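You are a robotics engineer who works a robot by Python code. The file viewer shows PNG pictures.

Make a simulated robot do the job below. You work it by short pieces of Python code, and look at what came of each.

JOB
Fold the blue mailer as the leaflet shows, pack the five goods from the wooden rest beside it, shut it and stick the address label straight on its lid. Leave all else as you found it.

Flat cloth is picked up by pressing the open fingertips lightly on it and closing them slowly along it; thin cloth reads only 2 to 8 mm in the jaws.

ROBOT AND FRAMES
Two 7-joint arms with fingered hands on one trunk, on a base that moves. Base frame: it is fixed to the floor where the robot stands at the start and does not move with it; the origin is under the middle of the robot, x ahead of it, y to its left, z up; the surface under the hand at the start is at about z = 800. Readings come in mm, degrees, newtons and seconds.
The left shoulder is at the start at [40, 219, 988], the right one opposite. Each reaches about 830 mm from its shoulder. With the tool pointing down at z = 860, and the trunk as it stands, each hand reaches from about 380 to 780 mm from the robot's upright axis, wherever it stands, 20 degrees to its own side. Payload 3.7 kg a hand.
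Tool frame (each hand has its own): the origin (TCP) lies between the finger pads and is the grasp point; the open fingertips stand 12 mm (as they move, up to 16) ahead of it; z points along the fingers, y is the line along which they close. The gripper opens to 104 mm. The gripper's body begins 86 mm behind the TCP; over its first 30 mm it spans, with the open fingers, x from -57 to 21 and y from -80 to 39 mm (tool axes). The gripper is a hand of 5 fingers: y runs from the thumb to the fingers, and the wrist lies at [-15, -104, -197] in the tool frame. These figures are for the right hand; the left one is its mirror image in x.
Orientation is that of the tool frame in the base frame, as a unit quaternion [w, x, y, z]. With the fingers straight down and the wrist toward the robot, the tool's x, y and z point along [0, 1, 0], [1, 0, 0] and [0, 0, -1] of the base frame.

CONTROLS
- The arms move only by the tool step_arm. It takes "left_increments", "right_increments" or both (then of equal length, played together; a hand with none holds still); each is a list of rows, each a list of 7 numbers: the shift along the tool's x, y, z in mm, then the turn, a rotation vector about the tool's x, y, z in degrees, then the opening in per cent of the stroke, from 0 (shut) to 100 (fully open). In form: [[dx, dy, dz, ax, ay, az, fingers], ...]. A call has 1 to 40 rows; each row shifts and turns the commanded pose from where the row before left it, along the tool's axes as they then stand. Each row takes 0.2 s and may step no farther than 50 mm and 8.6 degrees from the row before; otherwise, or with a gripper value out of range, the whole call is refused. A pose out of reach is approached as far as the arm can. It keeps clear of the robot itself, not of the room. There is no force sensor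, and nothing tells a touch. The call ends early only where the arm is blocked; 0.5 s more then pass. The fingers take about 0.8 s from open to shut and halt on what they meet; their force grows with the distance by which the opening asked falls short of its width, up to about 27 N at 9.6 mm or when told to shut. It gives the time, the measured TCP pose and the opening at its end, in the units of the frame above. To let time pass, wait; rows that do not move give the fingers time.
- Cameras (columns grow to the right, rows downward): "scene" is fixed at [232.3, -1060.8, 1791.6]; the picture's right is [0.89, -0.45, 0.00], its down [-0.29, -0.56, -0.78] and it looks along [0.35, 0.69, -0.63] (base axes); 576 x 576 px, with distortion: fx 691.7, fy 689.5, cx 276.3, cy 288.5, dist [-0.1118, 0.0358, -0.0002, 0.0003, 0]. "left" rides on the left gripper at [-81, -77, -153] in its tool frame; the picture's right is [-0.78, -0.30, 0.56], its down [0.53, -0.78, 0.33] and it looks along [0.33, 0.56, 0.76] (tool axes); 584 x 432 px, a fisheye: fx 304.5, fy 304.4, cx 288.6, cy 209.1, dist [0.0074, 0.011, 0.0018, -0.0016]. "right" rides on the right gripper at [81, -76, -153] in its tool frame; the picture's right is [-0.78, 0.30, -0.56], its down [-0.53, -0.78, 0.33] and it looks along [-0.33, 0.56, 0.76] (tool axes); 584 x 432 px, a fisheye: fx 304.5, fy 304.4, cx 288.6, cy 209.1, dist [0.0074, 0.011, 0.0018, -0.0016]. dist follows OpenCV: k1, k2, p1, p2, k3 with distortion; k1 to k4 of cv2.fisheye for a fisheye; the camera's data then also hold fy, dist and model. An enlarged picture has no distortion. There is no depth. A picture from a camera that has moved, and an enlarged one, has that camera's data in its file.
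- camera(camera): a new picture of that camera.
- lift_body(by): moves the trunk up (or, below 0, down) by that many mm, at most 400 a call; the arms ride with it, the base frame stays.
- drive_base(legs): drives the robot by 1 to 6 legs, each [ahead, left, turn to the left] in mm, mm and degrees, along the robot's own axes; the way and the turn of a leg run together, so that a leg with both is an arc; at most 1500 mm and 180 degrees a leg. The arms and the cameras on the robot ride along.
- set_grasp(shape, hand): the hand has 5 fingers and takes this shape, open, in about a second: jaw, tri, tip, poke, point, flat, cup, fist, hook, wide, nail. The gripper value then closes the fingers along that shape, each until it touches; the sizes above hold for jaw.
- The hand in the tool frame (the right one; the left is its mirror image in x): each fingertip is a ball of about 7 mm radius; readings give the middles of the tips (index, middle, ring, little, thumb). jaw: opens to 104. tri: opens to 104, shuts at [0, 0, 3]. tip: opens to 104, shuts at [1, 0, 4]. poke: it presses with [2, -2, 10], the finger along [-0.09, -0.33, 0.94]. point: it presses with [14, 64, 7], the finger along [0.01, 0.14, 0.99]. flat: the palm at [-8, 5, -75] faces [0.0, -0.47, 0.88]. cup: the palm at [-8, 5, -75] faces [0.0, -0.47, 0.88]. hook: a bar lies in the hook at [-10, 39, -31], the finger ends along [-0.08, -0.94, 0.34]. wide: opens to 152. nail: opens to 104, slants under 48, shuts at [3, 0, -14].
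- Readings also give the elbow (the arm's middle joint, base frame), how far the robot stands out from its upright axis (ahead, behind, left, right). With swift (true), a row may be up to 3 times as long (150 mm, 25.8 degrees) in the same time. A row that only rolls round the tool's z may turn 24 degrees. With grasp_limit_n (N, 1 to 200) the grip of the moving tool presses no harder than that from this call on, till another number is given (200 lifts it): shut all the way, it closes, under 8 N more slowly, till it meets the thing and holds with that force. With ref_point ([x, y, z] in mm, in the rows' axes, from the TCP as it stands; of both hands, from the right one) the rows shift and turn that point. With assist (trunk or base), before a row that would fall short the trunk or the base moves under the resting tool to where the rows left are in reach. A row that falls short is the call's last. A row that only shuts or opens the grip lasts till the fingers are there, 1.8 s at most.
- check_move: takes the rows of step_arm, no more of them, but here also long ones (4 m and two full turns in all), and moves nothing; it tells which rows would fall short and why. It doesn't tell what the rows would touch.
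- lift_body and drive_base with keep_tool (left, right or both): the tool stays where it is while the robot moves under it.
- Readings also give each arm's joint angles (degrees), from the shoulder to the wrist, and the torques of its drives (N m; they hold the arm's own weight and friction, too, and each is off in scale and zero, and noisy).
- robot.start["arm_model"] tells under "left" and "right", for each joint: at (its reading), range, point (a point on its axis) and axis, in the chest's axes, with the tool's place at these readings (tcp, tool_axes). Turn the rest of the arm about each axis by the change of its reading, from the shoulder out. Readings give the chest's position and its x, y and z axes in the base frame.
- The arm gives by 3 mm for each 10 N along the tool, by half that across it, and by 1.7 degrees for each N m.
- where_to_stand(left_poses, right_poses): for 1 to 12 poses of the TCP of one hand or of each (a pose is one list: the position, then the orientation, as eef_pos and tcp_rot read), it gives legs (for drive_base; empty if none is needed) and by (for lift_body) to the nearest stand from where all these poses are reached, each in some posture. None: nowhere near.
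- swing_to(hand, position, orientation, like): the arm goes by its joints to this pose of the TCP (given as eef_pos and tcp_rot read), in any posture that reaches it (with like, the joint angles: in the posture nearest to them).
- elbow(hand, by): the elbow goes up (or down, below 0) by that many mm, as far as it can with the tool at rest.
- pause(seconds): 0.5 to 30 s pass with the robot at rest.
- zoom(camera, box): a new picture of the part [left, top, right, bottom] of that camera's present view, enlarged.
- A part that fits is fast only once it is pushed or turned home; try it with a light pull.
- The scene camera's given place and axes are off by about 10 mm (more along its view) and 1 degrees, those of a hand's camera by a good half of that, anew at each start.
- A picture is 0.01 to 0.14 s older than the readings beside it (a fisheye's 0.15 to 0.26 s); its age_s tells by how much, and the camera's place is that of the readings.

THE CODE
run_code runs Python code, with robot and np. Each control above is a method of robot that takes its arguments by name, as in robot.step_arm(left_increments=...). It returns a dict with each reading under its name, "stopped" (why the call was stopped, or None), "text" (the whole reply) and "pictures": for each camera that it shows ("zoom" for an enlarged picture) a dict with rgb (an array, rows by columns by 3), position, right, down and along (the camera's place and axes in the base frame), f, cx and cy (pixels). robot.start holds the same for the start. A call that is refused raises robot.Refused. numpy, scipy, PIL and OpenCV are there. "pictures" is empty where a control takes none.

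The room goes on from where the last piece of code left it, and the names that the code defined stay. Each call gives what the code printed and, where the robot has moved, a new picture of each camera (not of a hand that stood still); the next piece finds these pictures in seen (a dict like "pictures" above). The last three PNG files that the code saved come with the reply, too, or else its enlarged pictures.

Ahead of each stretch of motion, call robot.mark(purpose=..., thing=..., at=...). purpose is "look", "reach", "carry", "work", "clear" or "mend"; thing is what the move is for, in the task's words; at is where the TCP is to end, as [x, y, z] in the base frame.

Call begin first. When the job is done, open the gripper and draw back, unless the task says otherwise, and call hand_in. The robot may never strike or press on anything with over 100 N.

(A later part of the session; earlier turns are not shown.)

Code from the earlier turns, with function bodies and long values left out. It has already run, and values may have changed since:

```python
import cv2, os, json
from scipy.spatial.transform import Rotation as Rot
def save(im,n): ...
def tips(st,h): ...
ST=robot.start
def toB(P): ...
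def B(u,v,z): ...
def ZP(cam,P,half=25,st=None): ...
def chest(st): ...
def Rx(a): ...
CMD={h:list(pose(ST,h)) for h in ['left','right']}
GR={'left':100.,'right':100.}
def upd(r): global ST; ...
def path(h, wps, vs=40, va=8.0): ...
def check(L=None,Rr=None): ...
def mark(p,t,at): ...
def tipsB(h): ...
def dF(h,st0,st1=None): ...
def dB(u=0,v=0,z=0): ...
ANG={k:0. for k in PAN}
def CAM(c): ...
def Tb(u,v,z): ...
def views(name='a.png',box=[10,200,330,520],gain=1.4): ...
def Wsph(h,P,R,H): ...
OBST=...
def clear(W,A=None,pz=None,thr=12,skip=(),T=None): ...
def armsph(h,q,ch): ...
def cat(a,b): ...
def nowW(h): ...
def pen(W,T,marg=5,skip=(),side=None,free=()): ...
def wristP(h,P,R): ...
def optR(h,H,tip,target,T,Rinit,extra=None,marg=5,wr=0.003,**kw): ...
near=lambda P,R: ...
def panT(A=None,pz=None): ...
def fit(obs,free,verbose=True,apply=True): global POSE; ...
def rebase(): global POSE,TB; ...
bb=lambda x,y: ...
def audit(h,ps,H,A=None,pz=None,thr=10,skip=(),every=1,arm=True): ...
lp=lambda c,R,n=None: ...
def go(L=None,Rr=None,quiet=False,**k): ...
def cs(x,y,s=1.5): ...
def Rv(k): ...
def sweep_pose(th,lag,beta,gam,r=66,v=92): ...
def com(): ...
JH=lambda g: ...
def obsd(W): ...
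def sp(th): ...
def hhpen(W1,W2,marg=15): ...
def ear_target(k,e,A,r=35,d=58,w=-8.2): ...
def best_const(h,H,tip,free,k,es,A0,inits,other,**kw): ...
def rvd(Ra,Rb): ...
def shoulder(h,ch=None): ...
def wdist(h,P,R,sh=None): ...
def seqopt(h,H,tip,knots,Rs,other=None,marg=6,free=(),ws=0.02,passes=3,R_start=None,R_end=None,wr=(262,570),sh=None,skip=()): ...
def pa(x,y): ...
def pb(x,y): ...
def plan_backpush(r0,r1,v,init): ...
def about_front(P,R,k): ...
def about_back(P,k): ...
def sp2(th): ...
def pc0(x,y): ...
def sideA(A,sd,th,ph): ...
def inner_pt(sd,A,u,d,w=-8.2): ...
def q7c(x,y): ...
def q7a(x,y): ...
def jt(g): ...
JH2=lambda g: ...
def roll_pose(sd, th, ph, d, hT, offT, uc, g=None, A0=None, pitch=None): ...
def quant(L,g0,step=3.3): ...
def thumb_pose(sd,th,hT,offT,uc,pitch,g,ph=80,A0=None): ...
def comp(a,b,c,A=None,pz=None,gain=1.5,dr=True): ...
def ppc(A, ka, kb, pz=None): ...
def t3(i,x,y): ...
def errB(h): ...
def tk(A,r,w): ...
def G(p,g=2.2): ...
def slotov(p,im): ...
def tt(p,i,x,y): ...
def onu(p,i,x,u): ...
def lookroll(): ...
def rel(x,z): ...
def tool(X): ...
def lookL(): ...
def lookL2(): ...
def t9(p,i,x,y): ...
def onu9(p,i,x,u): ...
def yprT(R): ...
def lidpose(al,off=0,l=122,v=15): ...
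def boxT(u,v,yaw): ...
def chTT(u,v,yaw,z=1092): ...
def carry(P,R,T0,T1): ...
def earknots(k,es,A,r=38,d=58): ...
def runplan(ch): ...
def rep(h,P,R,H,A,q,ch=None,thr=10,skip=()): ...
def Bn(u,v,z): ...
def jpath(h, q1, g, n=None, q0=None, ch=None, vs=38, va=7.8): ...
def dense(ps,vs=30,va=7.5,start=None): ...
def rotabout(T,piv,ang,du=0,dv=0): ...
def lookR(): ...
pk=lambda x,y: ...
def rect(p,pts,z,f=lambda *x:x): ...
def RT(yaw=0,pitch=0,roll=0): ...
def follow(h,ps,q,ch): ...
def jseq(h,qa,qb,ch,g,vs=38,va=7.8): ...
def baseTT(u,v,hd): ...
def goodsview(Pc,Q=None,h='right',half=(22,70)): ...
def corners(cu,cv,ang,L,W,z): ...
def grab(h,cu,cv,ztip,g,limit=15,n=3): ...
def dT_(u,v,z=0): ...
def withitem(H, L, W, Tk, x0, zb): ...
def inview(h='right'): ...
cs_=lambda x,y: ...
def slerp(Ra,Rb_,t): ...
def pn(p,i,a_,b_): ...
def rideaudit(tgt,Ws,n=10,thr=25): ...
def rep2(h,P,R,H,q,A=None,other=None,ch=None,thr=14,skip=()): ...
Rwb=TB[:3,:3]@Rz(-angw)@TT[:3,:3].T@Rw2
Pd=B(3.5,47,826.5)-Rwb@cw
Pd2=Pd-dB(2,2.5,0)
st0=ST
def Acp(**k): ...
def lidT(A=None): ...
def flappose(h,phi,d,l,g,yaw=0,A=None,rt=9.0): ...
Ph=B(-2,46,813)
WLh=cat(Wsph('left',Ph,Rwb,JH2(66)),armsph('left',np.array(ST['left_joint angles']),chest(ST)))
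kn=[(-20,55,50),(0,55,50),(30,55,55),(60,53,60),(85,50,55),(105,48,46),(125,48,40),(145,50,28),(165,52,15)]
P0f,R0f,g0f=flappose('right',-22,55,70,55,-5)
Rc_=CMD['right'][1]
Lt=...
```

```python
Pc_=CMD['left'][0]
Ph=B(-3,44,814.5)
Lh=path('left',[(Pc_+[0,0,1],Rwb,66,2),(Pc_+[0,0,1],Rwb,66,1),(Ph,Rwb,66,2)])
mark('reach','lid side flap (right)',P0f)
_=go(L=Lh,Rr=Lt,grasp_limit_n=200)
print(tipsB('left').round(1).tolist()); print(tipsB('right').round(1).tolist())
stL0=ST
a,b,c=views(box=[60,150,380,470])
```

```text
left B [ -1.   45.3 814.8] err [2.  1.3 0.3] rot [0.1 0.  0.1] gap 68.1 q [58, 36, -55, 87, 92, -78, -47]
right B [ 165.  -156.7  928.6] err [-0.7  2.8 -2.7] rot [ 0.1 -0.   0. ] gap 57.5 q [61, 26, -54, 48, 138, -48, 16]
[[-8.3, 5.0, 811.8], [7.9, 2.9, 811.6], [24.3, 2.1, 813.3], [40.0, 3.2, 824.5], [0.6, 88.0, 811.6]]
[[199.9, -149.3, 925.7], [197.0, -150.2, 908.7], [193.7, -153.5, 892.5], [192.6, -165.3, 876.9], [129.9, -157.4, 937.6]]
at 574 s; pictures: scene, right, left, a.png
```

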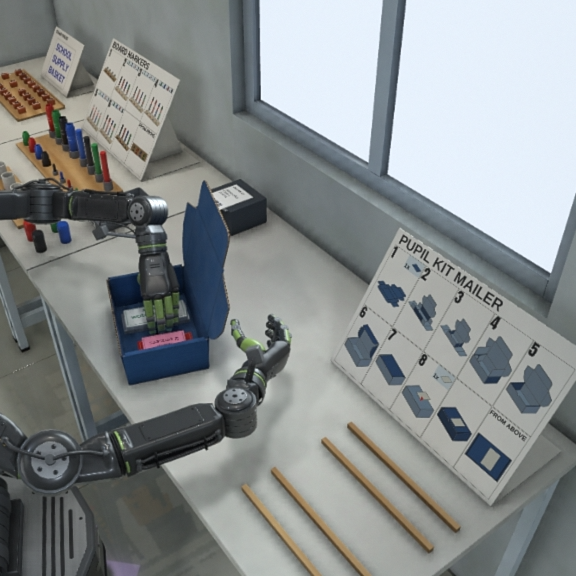

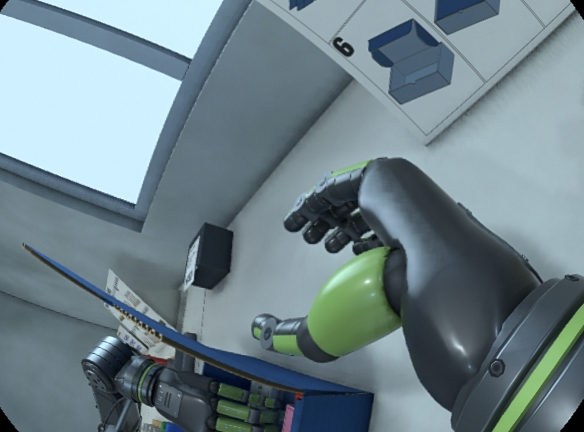

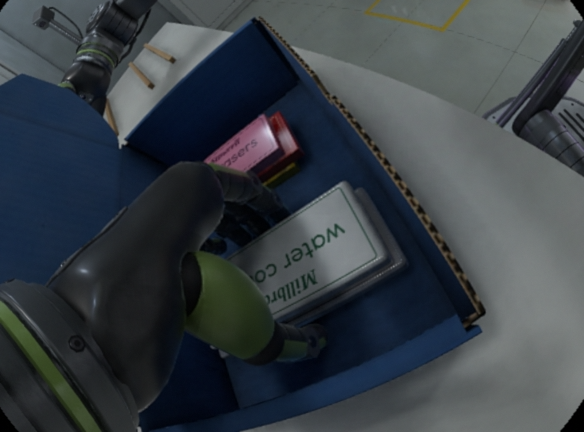

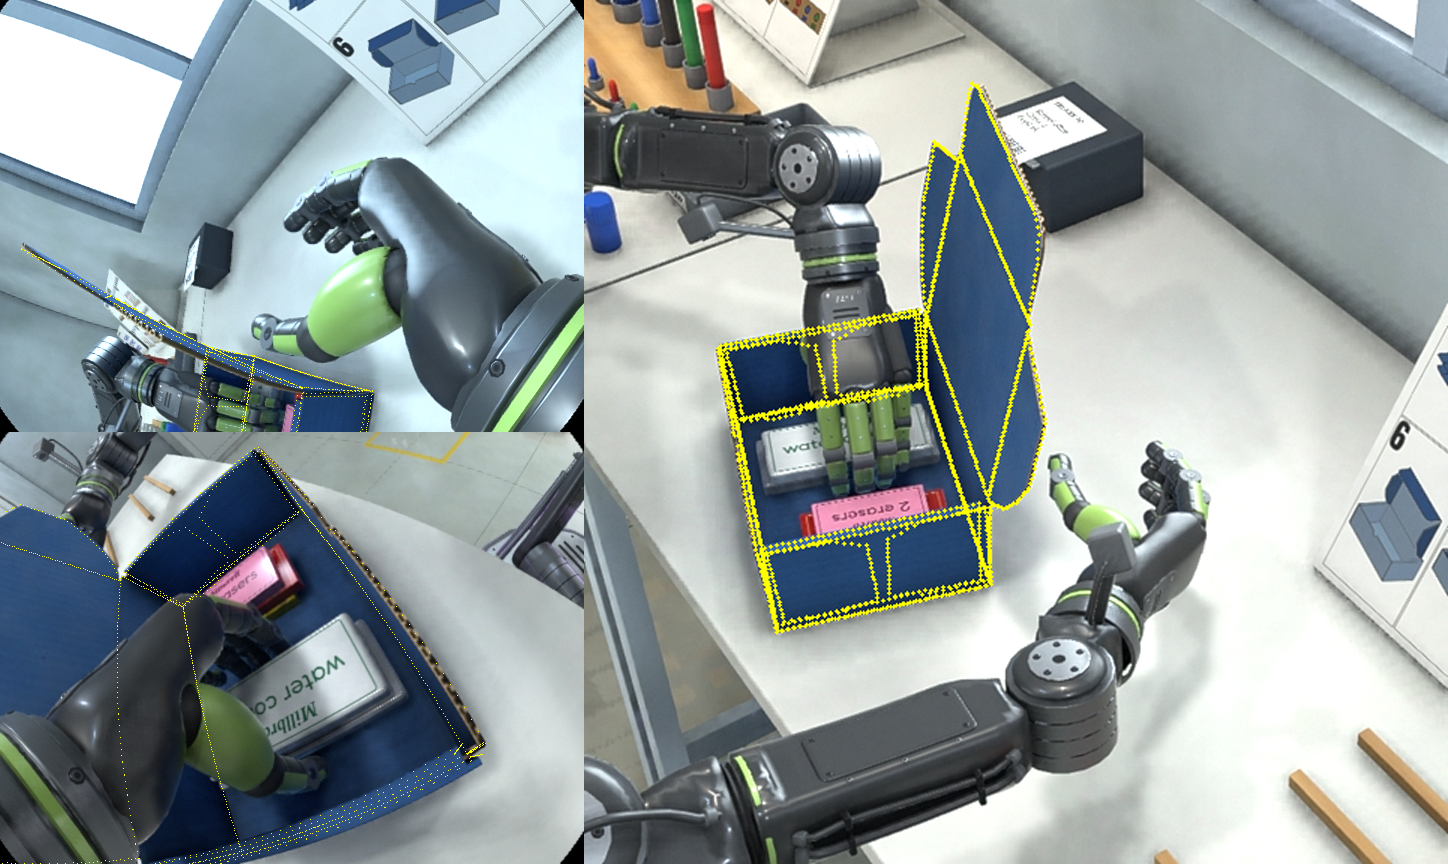

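```python
labR=ZP('right',Tb(295,298,862),30); labS=ZP('scene',Tb(295,298,862),28)
mark('work','mailer (hold it down)',Ph+[0,0,-3])
_=go(L=path('left',[(Ph+[0,0,-12],Rwb,66,2)]))
print(dF('left',stL0), tipsB('left').round(1).tolist())
stR0=ST
F1=[flappose('right',p,d,70,g,-5) for p,d,g in [(0,55,55),(20,55,55),(40,55,55),(60,53,55)]]
mark('work','lid side flap (right)',F1[-1][0])
_=go(Rr=F1)
print(dF('right',stR0), np.round(ST['right_fingertips'],1).tolist())
A0=dict(ANG); ANG['fR']=60
a,b,c=views(box=[60,150,380,470])
```

```text
left B [ -2.7  43.7 813.4] err [ 0.3 -0.3 10.9] rot [-0.2 -0.6  0.1] gap 67.2 q [58, 36, -55, 87, 92, -78, -48]
[ -0.6  -0.4 -17.8] [[-9.9, 3.3, 810.5], [6.5, 3.4, 809.8], [22.7, 0.4, 812.4], [38.2, 1.6, 823.7], [-1.1, 86.9, 810.2]]
right B [  97.3 -145.8  948.3] err [-0.4  0.3 -0.4] rot [ 0.1 -0.   0. ] gap 54.5 q [55, 39, -58, 76, 137, -34, 26]
[-4.6 -1.6 -0.6] [[5.8, 35.0, 4.3], [-11.4, 36.3, 3.3], [-27.9, 36.8, -0.1], [-43.3, 38.6, -12.1], [0.1, -31.7, 2.9]]
at 576 s; pictures: scene, right, a.png
```

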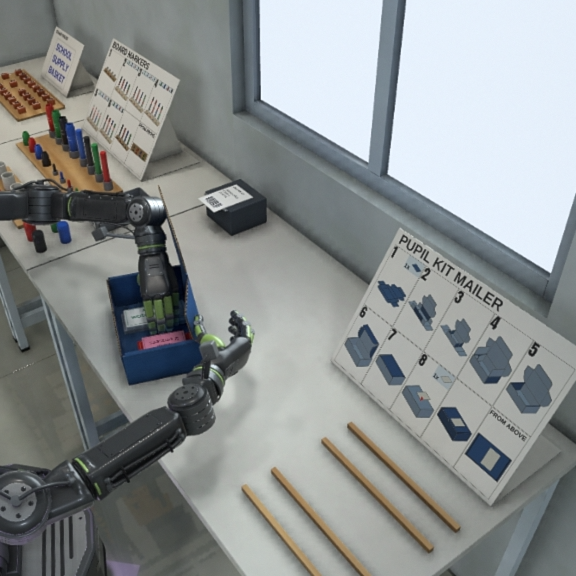

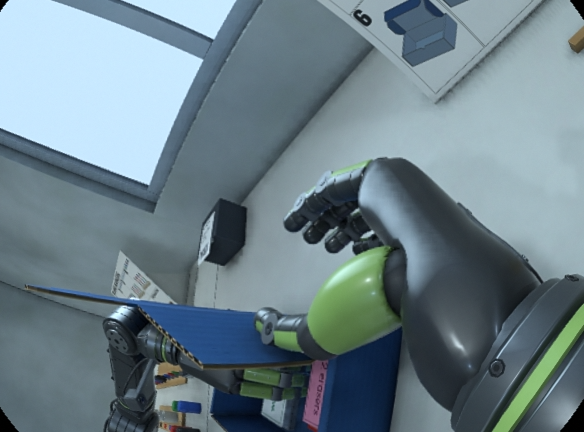

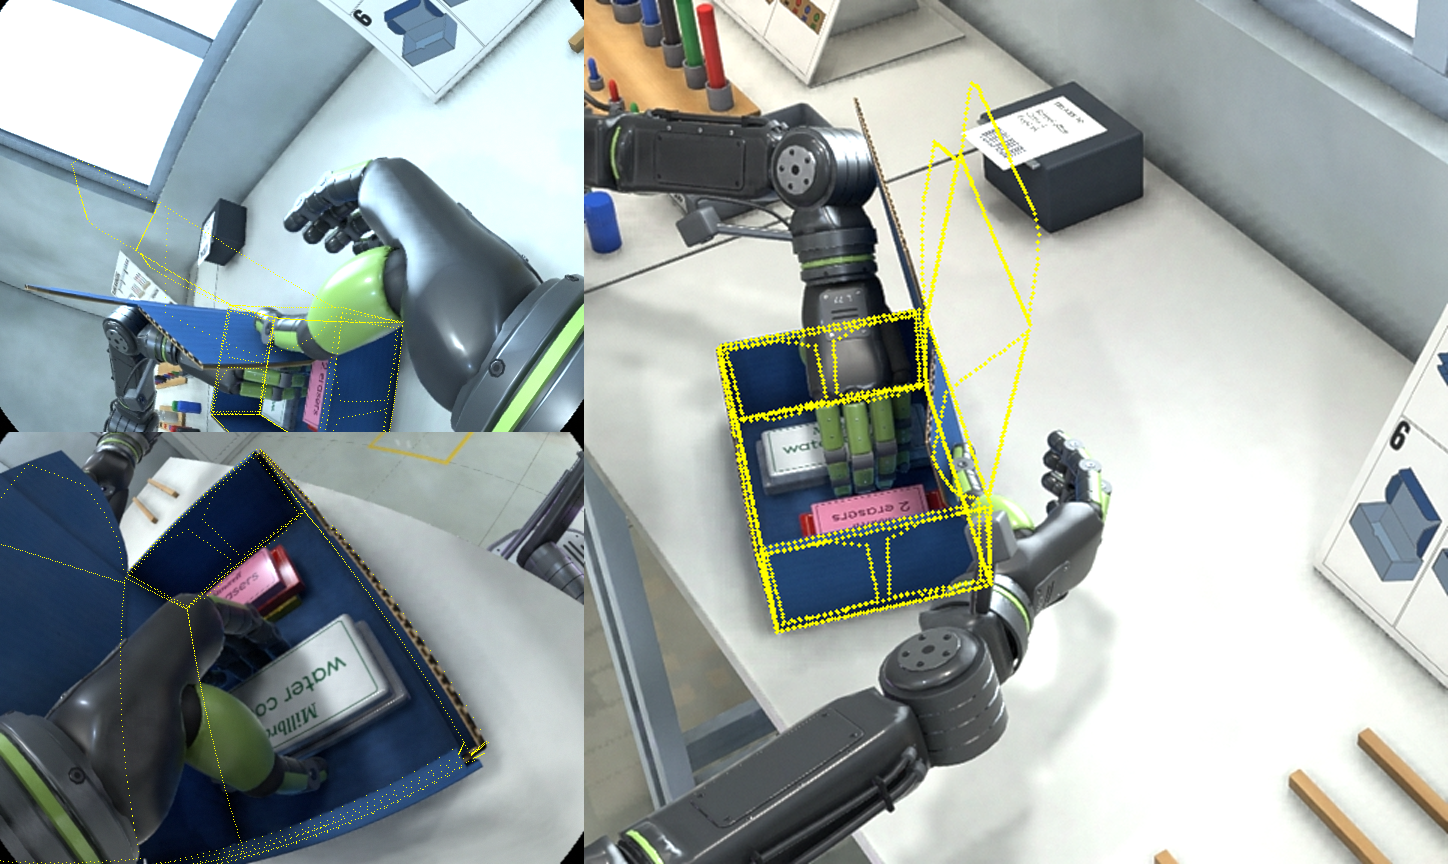

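```python
labS=ZP('scene',Tb(295,298,862),22)
save(cv2.resize(G(labS,1.0),(1000,1000),interpolation=cv2.INTER_CUBIC),'c.png')
z1=CAM('right'); z2=CAM('left')
save(np.hstack([cv2.resize(G(z1,1.5),None,fx=1.7,fy=1.7,interpolation=cv2.INTER_CUBIC),cv2.resize(G(z2,1.5),None,fx=1.7,fy=1.7,interpolation=cv2.INTER_CUBIC)]),'b.png')
```

```text
at 576 s; pictures: c.png, b.png
```

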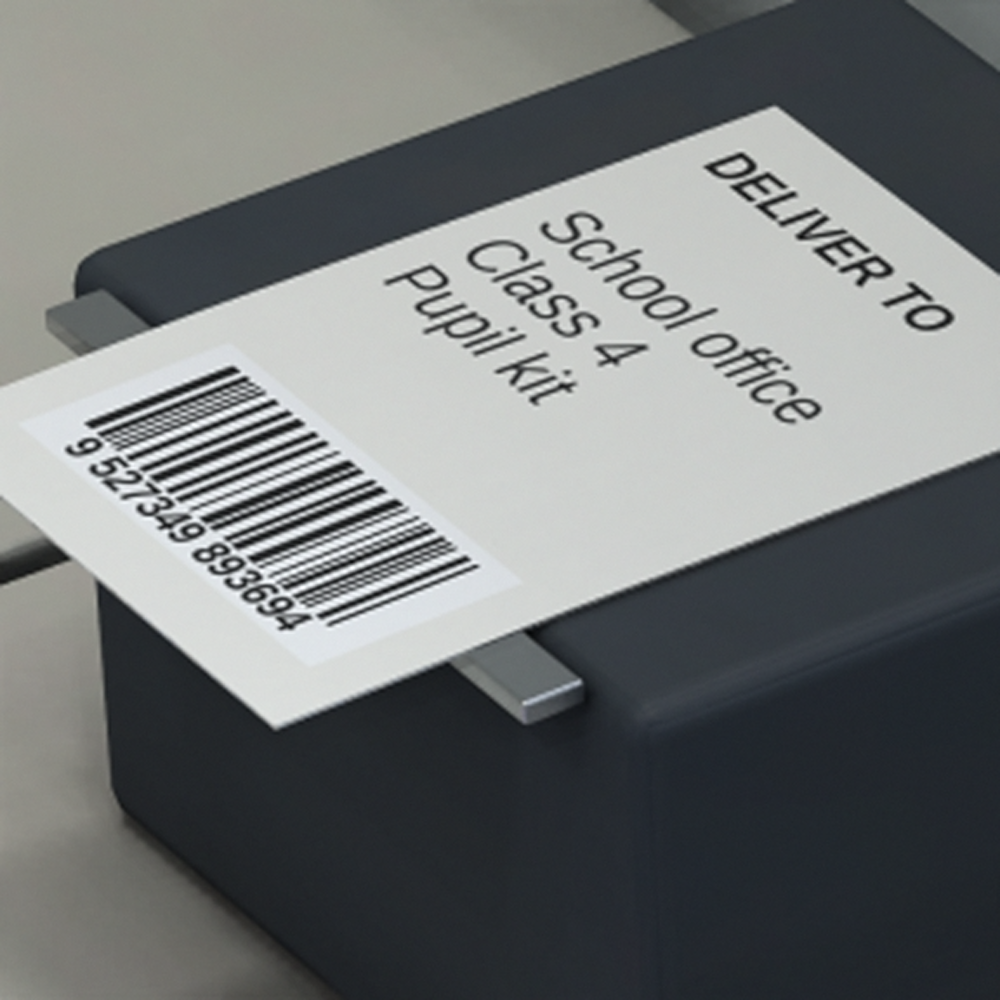

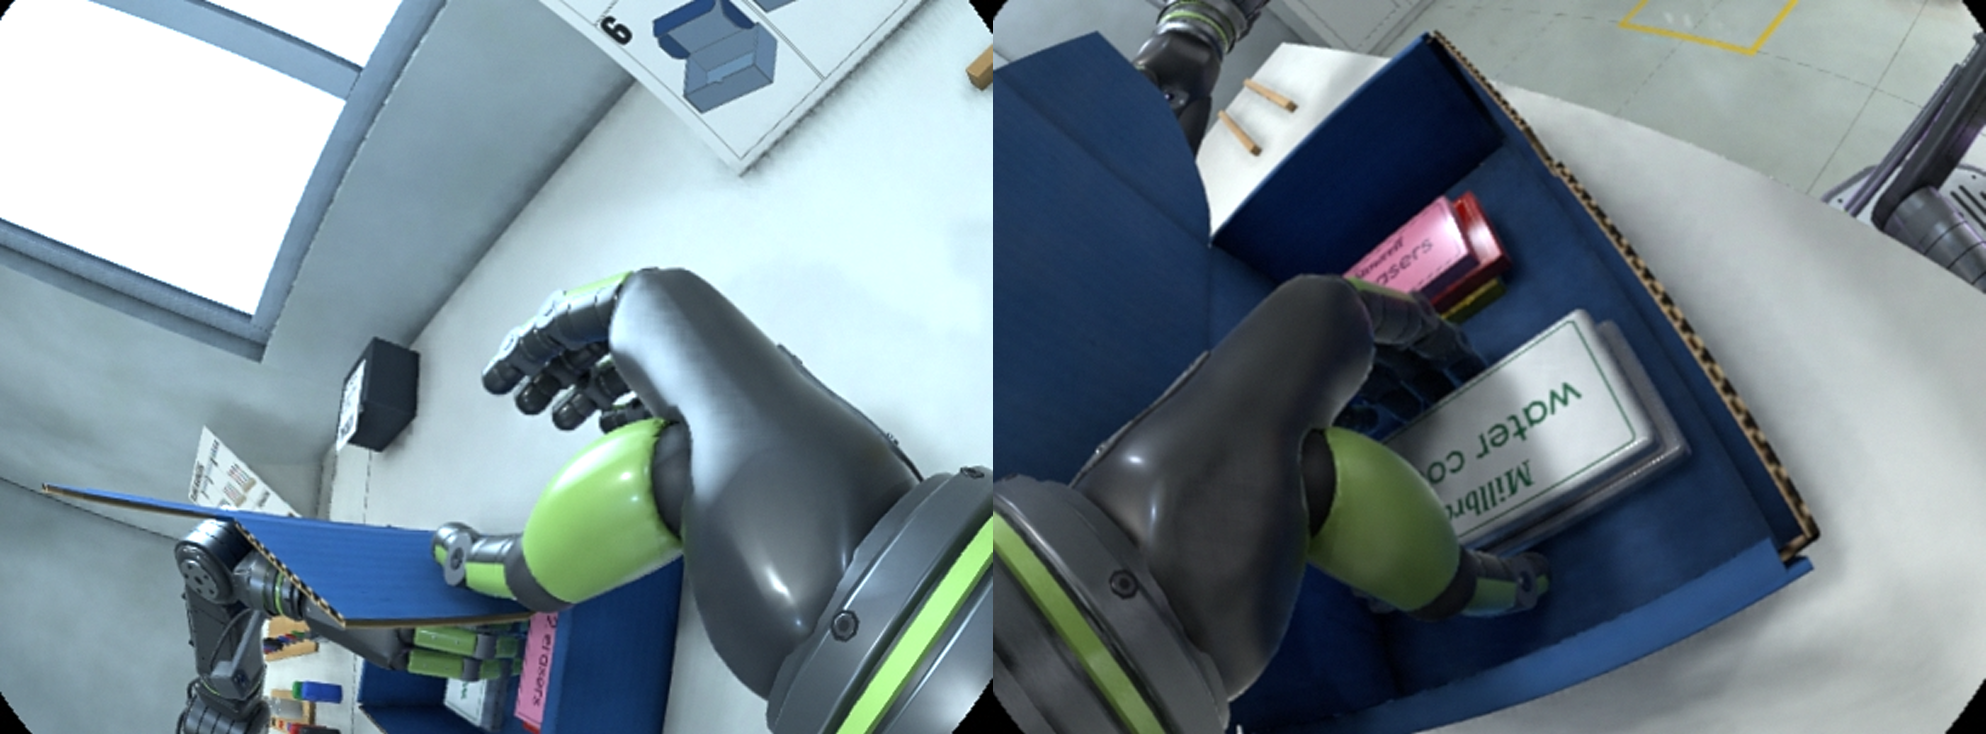

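```python
f17=lambda i,x,y:[(x-993*i+.5)/1.7-.5,(y+.5)/1.7-.5]
_=fit([(z1,f17(0,343,624),'fR',(282.5,-182)),(z1,f17(0,232,520),'fR',(307,-112.5)),(z2,f17(1,1098,31),'fR',(282.5,-182))],['lid','fR'])
print(clear(cat(nowW('left'),armsph('left',np.array(ST['left_joint angles']),chest(ST))),thr=25))
T=panT()['fR']; print('thumb in flap frame',(tips(ST,'right')[4]-T[:3,3])@T[:3,:3])
a,b,c=views(box=[60,150,380,470])
```

```text
{'lid': 14.7, 'fR': 18.0} res [3.8 1.7 1.8]
[('floor', 'middleT', 1.1), ('eFL', 'thumb0', 20.0), ('eBL', 'thumb0', 19.7), ('lid', 'wrist6', 5.3), ('fL', 'wrist6', -10.5), ('tuck', 'wrist6', 11.7), ('oL', 'thumb0', 21.5), ('sL', 'thumb0', 16.7), ('iL', 'thumb0', 15.5), ('table', 'middleT', 3.1)]
thumb in flap frame [ 236.6 -145.3   -6.6]
at 576 s; pictures: a.png
```

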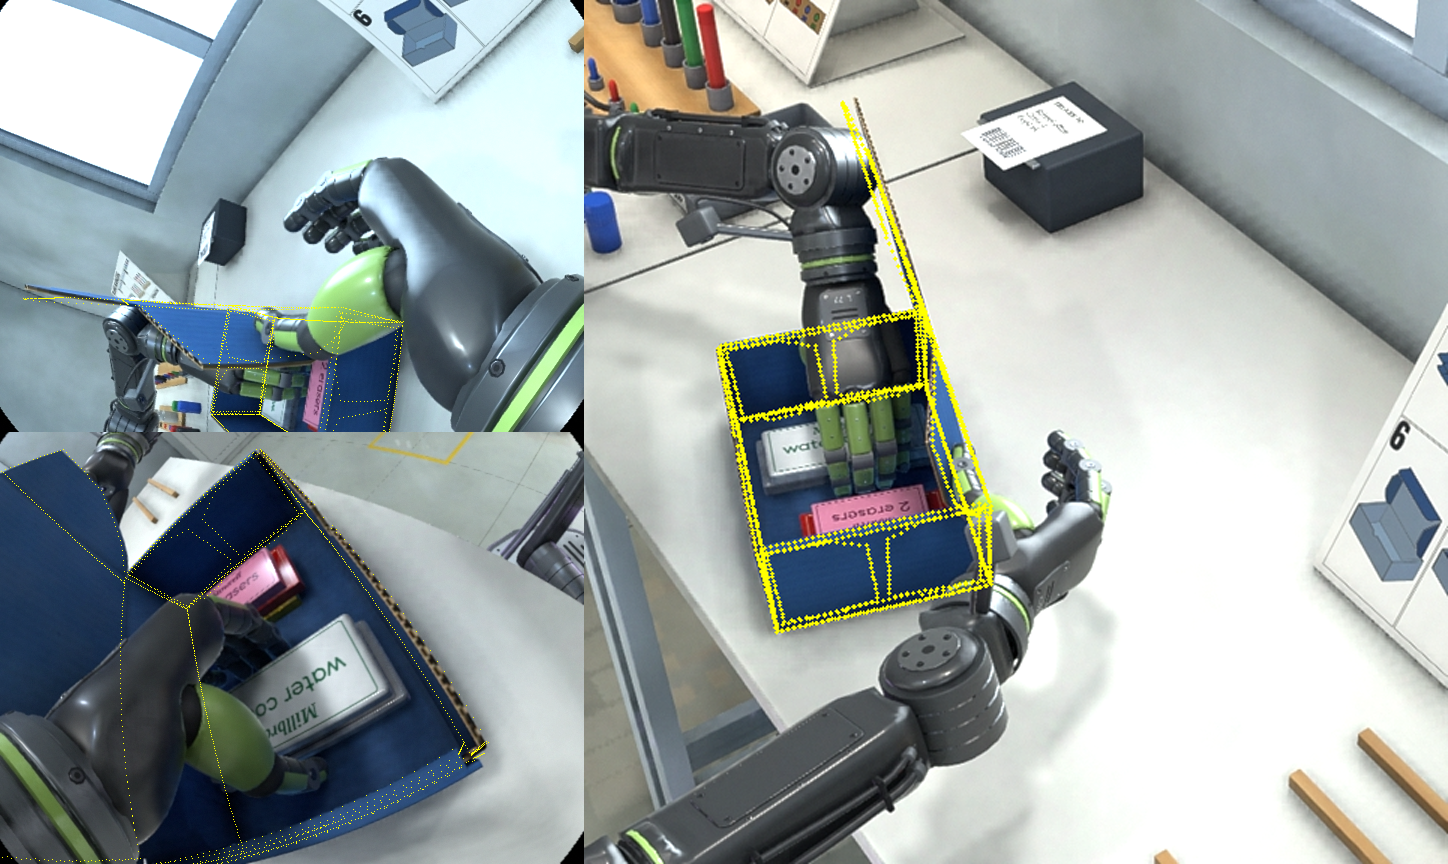

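```python
kn=[(35,40,14,55),(52,45,13,55),(70,48,10,55),(88,48,7,55),(105,48,4,46)]
F2=[flappose('right',p,d,76,g,-5,A=Acp(lid=la)) for p,d,la,g in kn]
F2d,ix=dense(F2,start=(CMD['right'][0],CMD['right'][1],GR['right']))
audit('right',F2,JH2,A=[Acp(lid=la,fR=p) for p,d,la,g in kn],thr=8)
mark('work','lid side flap (right)',F2[-1][0])
_=go(Rr=F2d)
print(dF('right',stR0), np.round(ST['right_fingertips'],1).tolist())
ANG.update(lid=4,fR=105)
a,b,c=views(box=[60,150,380,470])
```

```text
0 ik 0 [45, 33, -41, 73, 140, -40, -5] [('fR', 'thumbT', -1.7)]
1 ik 0 [44, 34, -42, 77, 140, -38, -4] [('fR', 'thumbT', -2.6)]
2 ik 0 [44, 36, -44, 81, 139, -34, 1] [('fR', 'thumbT', -3.2)]
3 ik 0 [46, 37, -48, 83, 138, -31, 6] [('fR', 'thumbT', -3.4)]
4 ik 0 [48, 37, -52, 85, 137, -27, 11] [('lid', 'indexT', 5.0), ('fR', 'thumbT', -3.3)]
right B [  66.8 -107.1  956.4] err [-1.3  1.4  0.7] rot [ 0.2 -0.2  0.2] gap 49.6 q [47, 37, -51, 85, 136, -28, 11]
[-0.2 -0.7 -2.1] [[5.9, 32.3, 3.1], [-10.7, 30.8, 4.7], [-27.9, 31.9, -0.7], [-42.5, 32.7, -12.3], [0.1, -34.3, 3.2]]
at 578 s; pictures: scene, right, a.png
```

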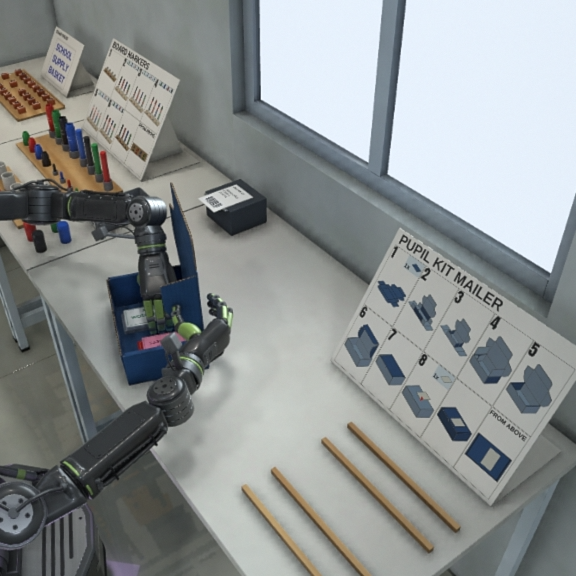

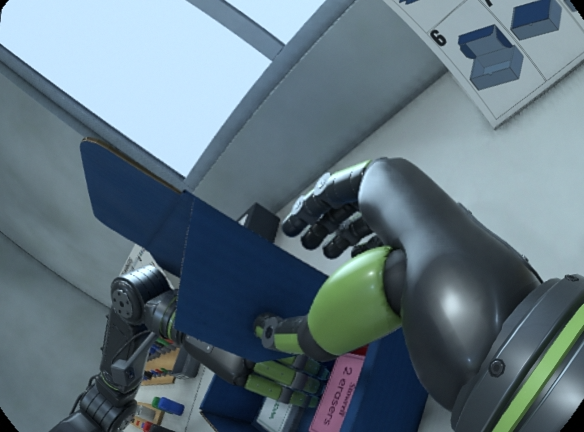

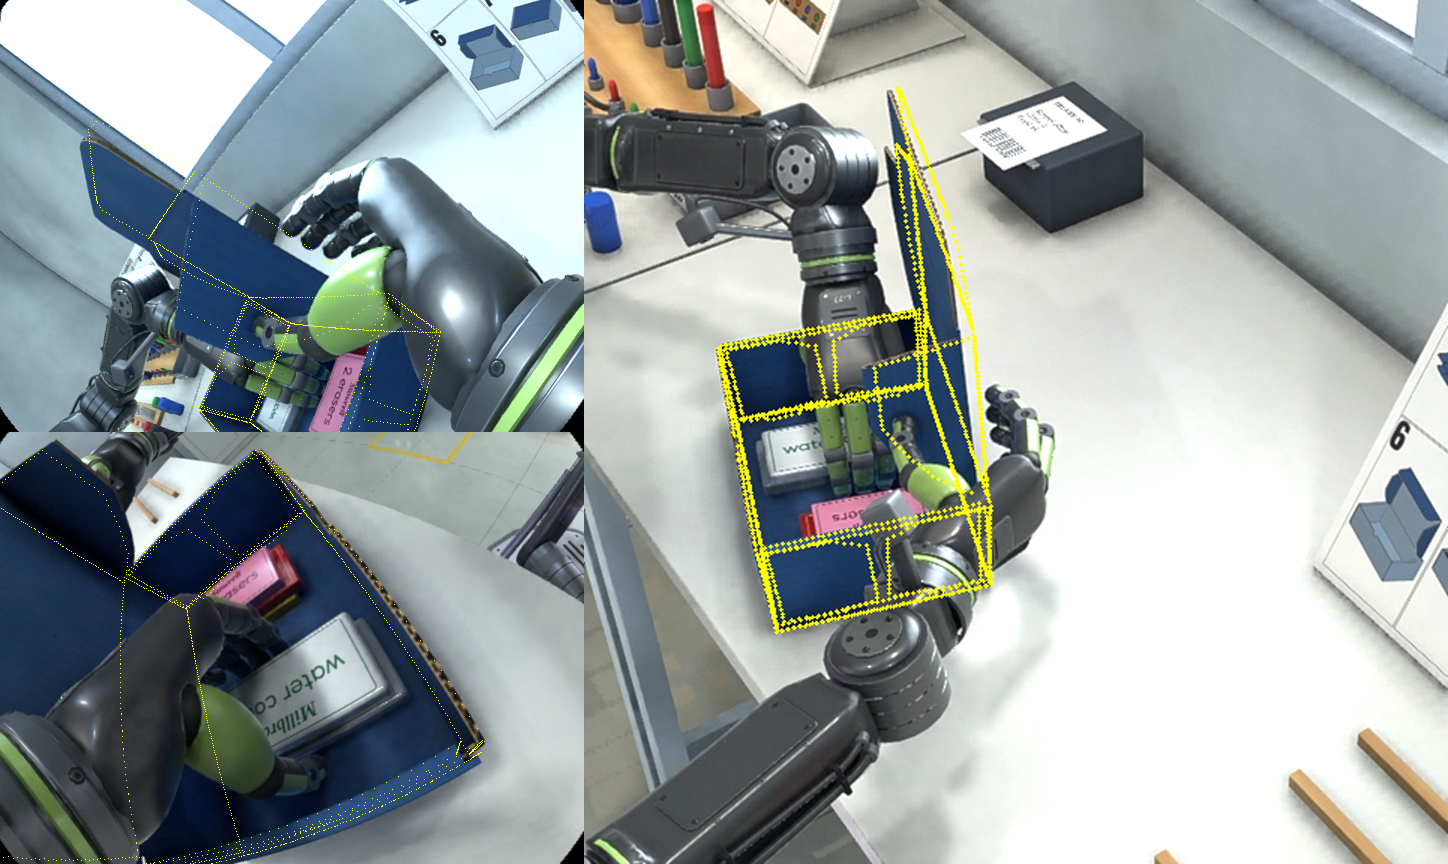

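```python
kn=[(120,48,5,38),(135,49,5,31),(148,50,5,24),(158,51,5,18)]
F3=[flappose('right',p,d,76,g,-5,A=Acp(lid=la)) for p,d,la,g in kn]
audit('right',F3,JH2,A=[Acp(lid=la,fR=p) for p,d,la,g in kn],thr=8)
mark('work','lid side flap (right)',F3[-1][0])
_=go(Rr=F3+[F3[-1]])
print(dF('right',stR0), np.round(ST['right_fingertips'],1).tolist(), ST['time'] if 'time' in ST else '')
ANG.update(lid=5,fR=158)
a,b,c=views(box=[60,150,380,470])
z1=CAM('right'); z2=CAM('left')
save(np.hstack([cv2.resize(G(z1,1.8),None,fx=1.7,fy=1.7,interpolation=cv2.INTER_CUBIC),cv2.resize(G(z2,1.8),None,fx=1.7,fy=1.7,interpolation=cv2.INTER_CUBIC)]),'b.png')
```

```text
0 ik 0 [47, 36, -52, 86, 136, -26, 11] [('lid', 'indexT', -0.6), ('fR', 'thumbT', -2.6)]
1 ik 0 [48, 35, -53, 86, 135, -24, 11] [('lid', 'indexT', -2.7), ('fR', 'thumbT', -1.7)]
2 ik 0 [49, 34, -54, 85, 134, -24, 12] [('lid', 'indexT', -2.9), ('fR', 'thumb2', -1.5)]
3 ik 0 [49, 33, -55, 84, 134, -23, 12] [('lid', 'indexT', -2.3), ('fR', 'thumb2', -1.4)]
right B [ 73.9 -65.9 955.2] err [ 0.4  3.7 -0.3] rot [-0.1  0.2  0.2] gap 13.7 q [49, 32, -54, 84, 133, -24, 13]
[-1.4 -0.5 -3.4] [[6.3, 12.2, 3.3], [-10.8, 13.0, 3.1], [-28.4, 10.8, 0.8], [-41.7, 12.3, -11.8], [0.2, -10.8, 1.8]]
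at 581 s; pictures: scene, right, left, a.png, b.png
```

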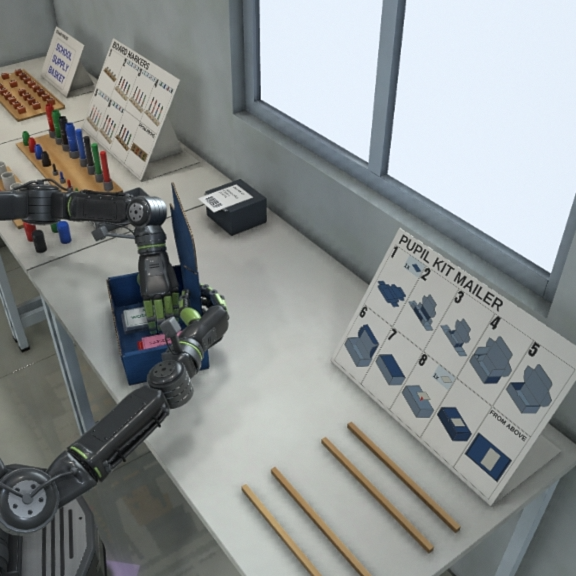

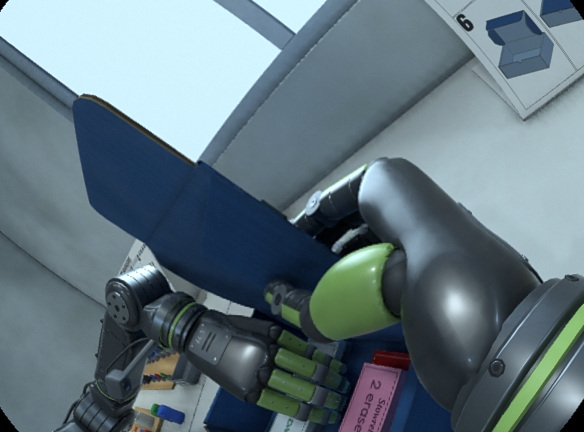

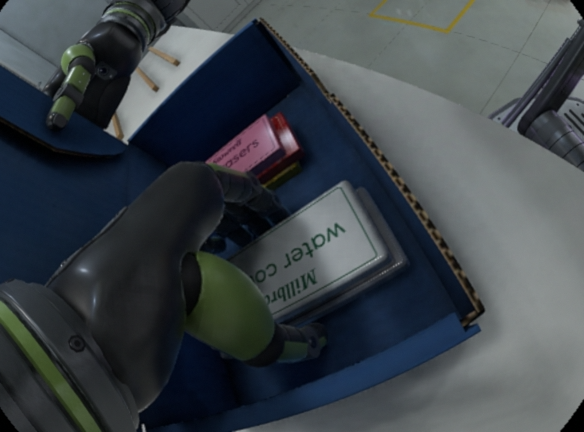

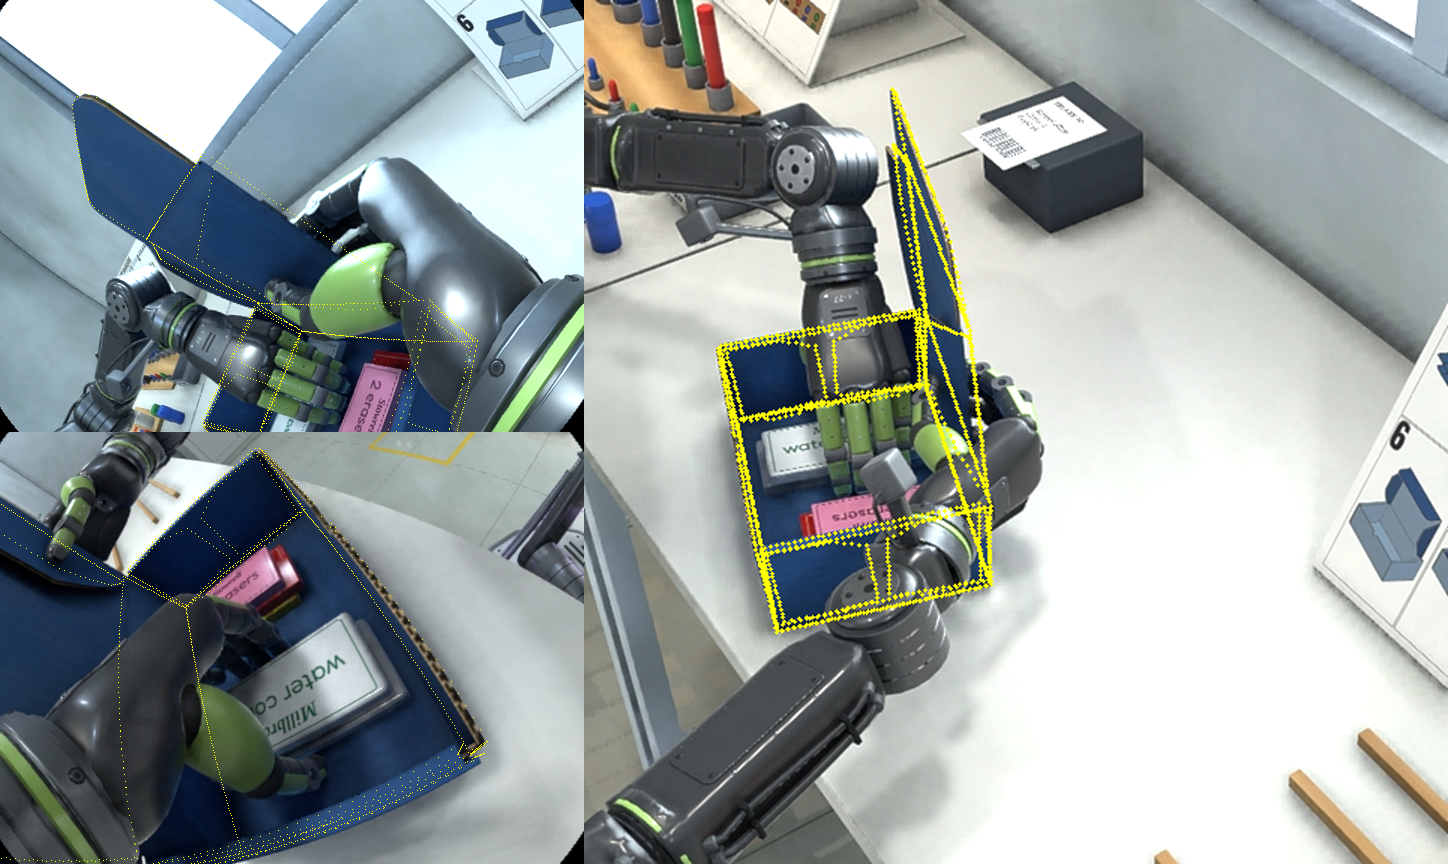

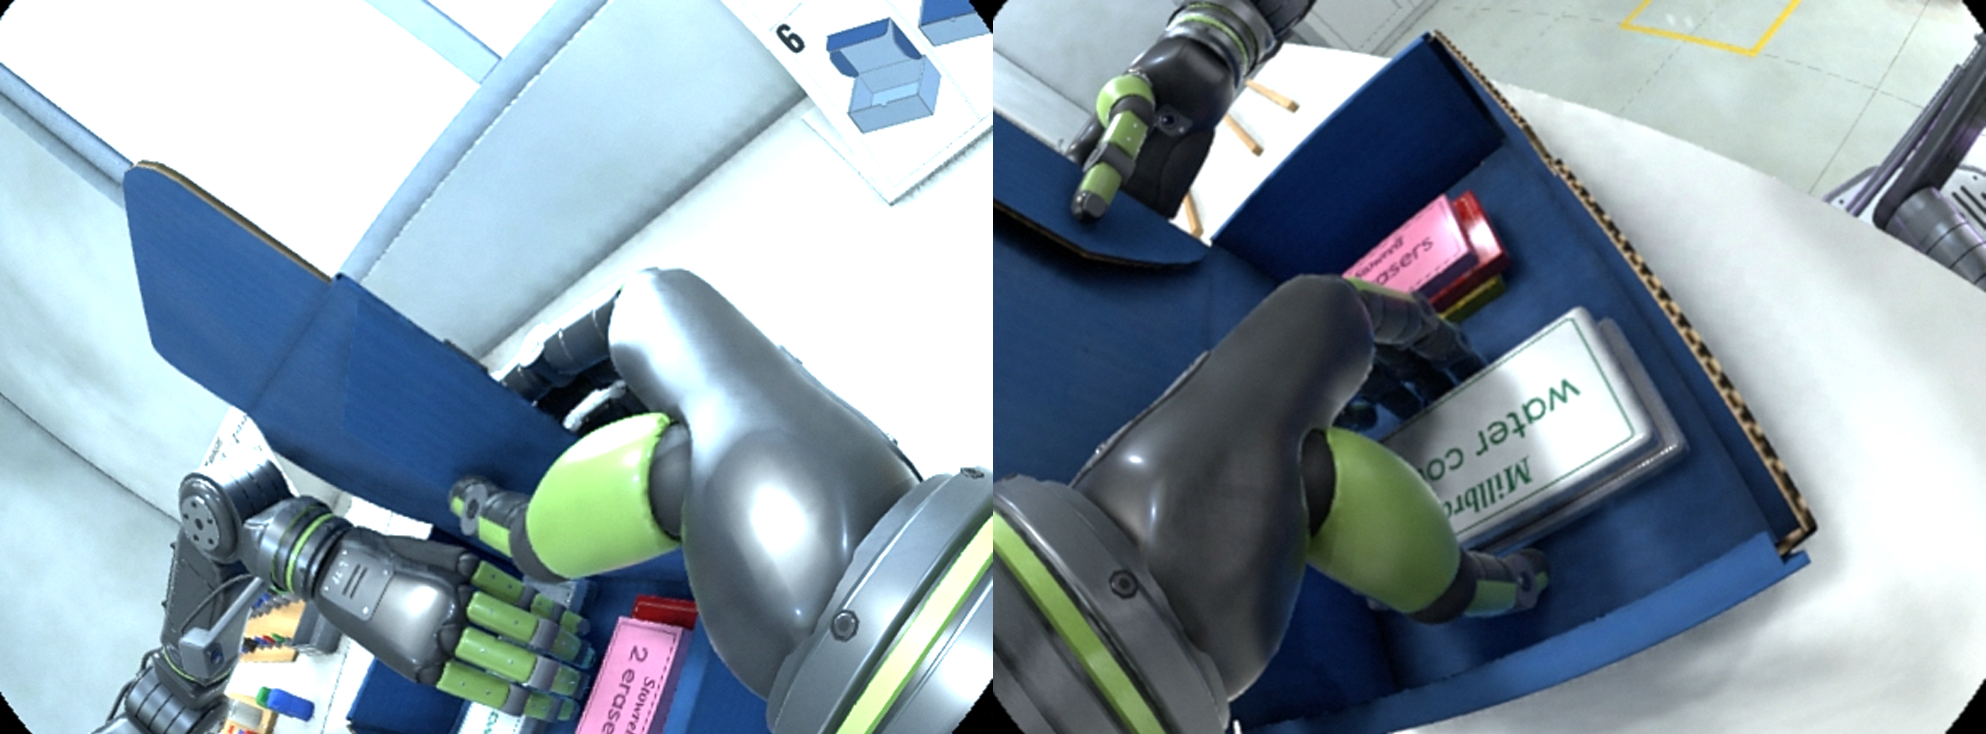

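```python
_=fit([(z1,f17(0,344,432),'fR',(282.5,-182)),(z1,f17(0,358,288),'fR',(307,-112.5)),(z2,f17(1,1085,252),'fR',(226.5,-182))],['lid','fR'])
upd(robot.pause(seconds=1.5))
kn=[(150,50,5,26),(130,48,5,38),(105,48,5,50),(85,48,5,55),(68,50,5,55)]
F4=[flappose('right',p,d,76,g,-5,A=Acp(lid=la)) for p,d,la,g in kn]
mark('clear','lid side flap (right)',F4[-1][0])
_=go(Rr=F4)
ANG.update(lid=3,fR=90)
a,b,c=views(box=[60,150,380,470])
z1=CAM('right'); z2=CAM('left')
save(np.hstack([cv2.resize(G(z1,1.8),None,fx=1.7,fy=1.7,interpolation=cv2.INTER_CUBIC),cv2.resize(G(z2,1.8),None,fx=1.7,fy=1.7,interpolation=cv2.INTER_CUBIC)]),'b.png')
```

```text
{'lid': 7.1, 'fR': 166.4} res [2.3 0.4 0.9]
right B [  77.1 -138.5  955.4] err [-0.   0.4 -0.2] rot [-0.2  0.2  0.3] gap 56.7 q [46, 37, -46, 81, 136, -34, 9]
at 584 s; pictures: scene, right, a.png, b.png
```

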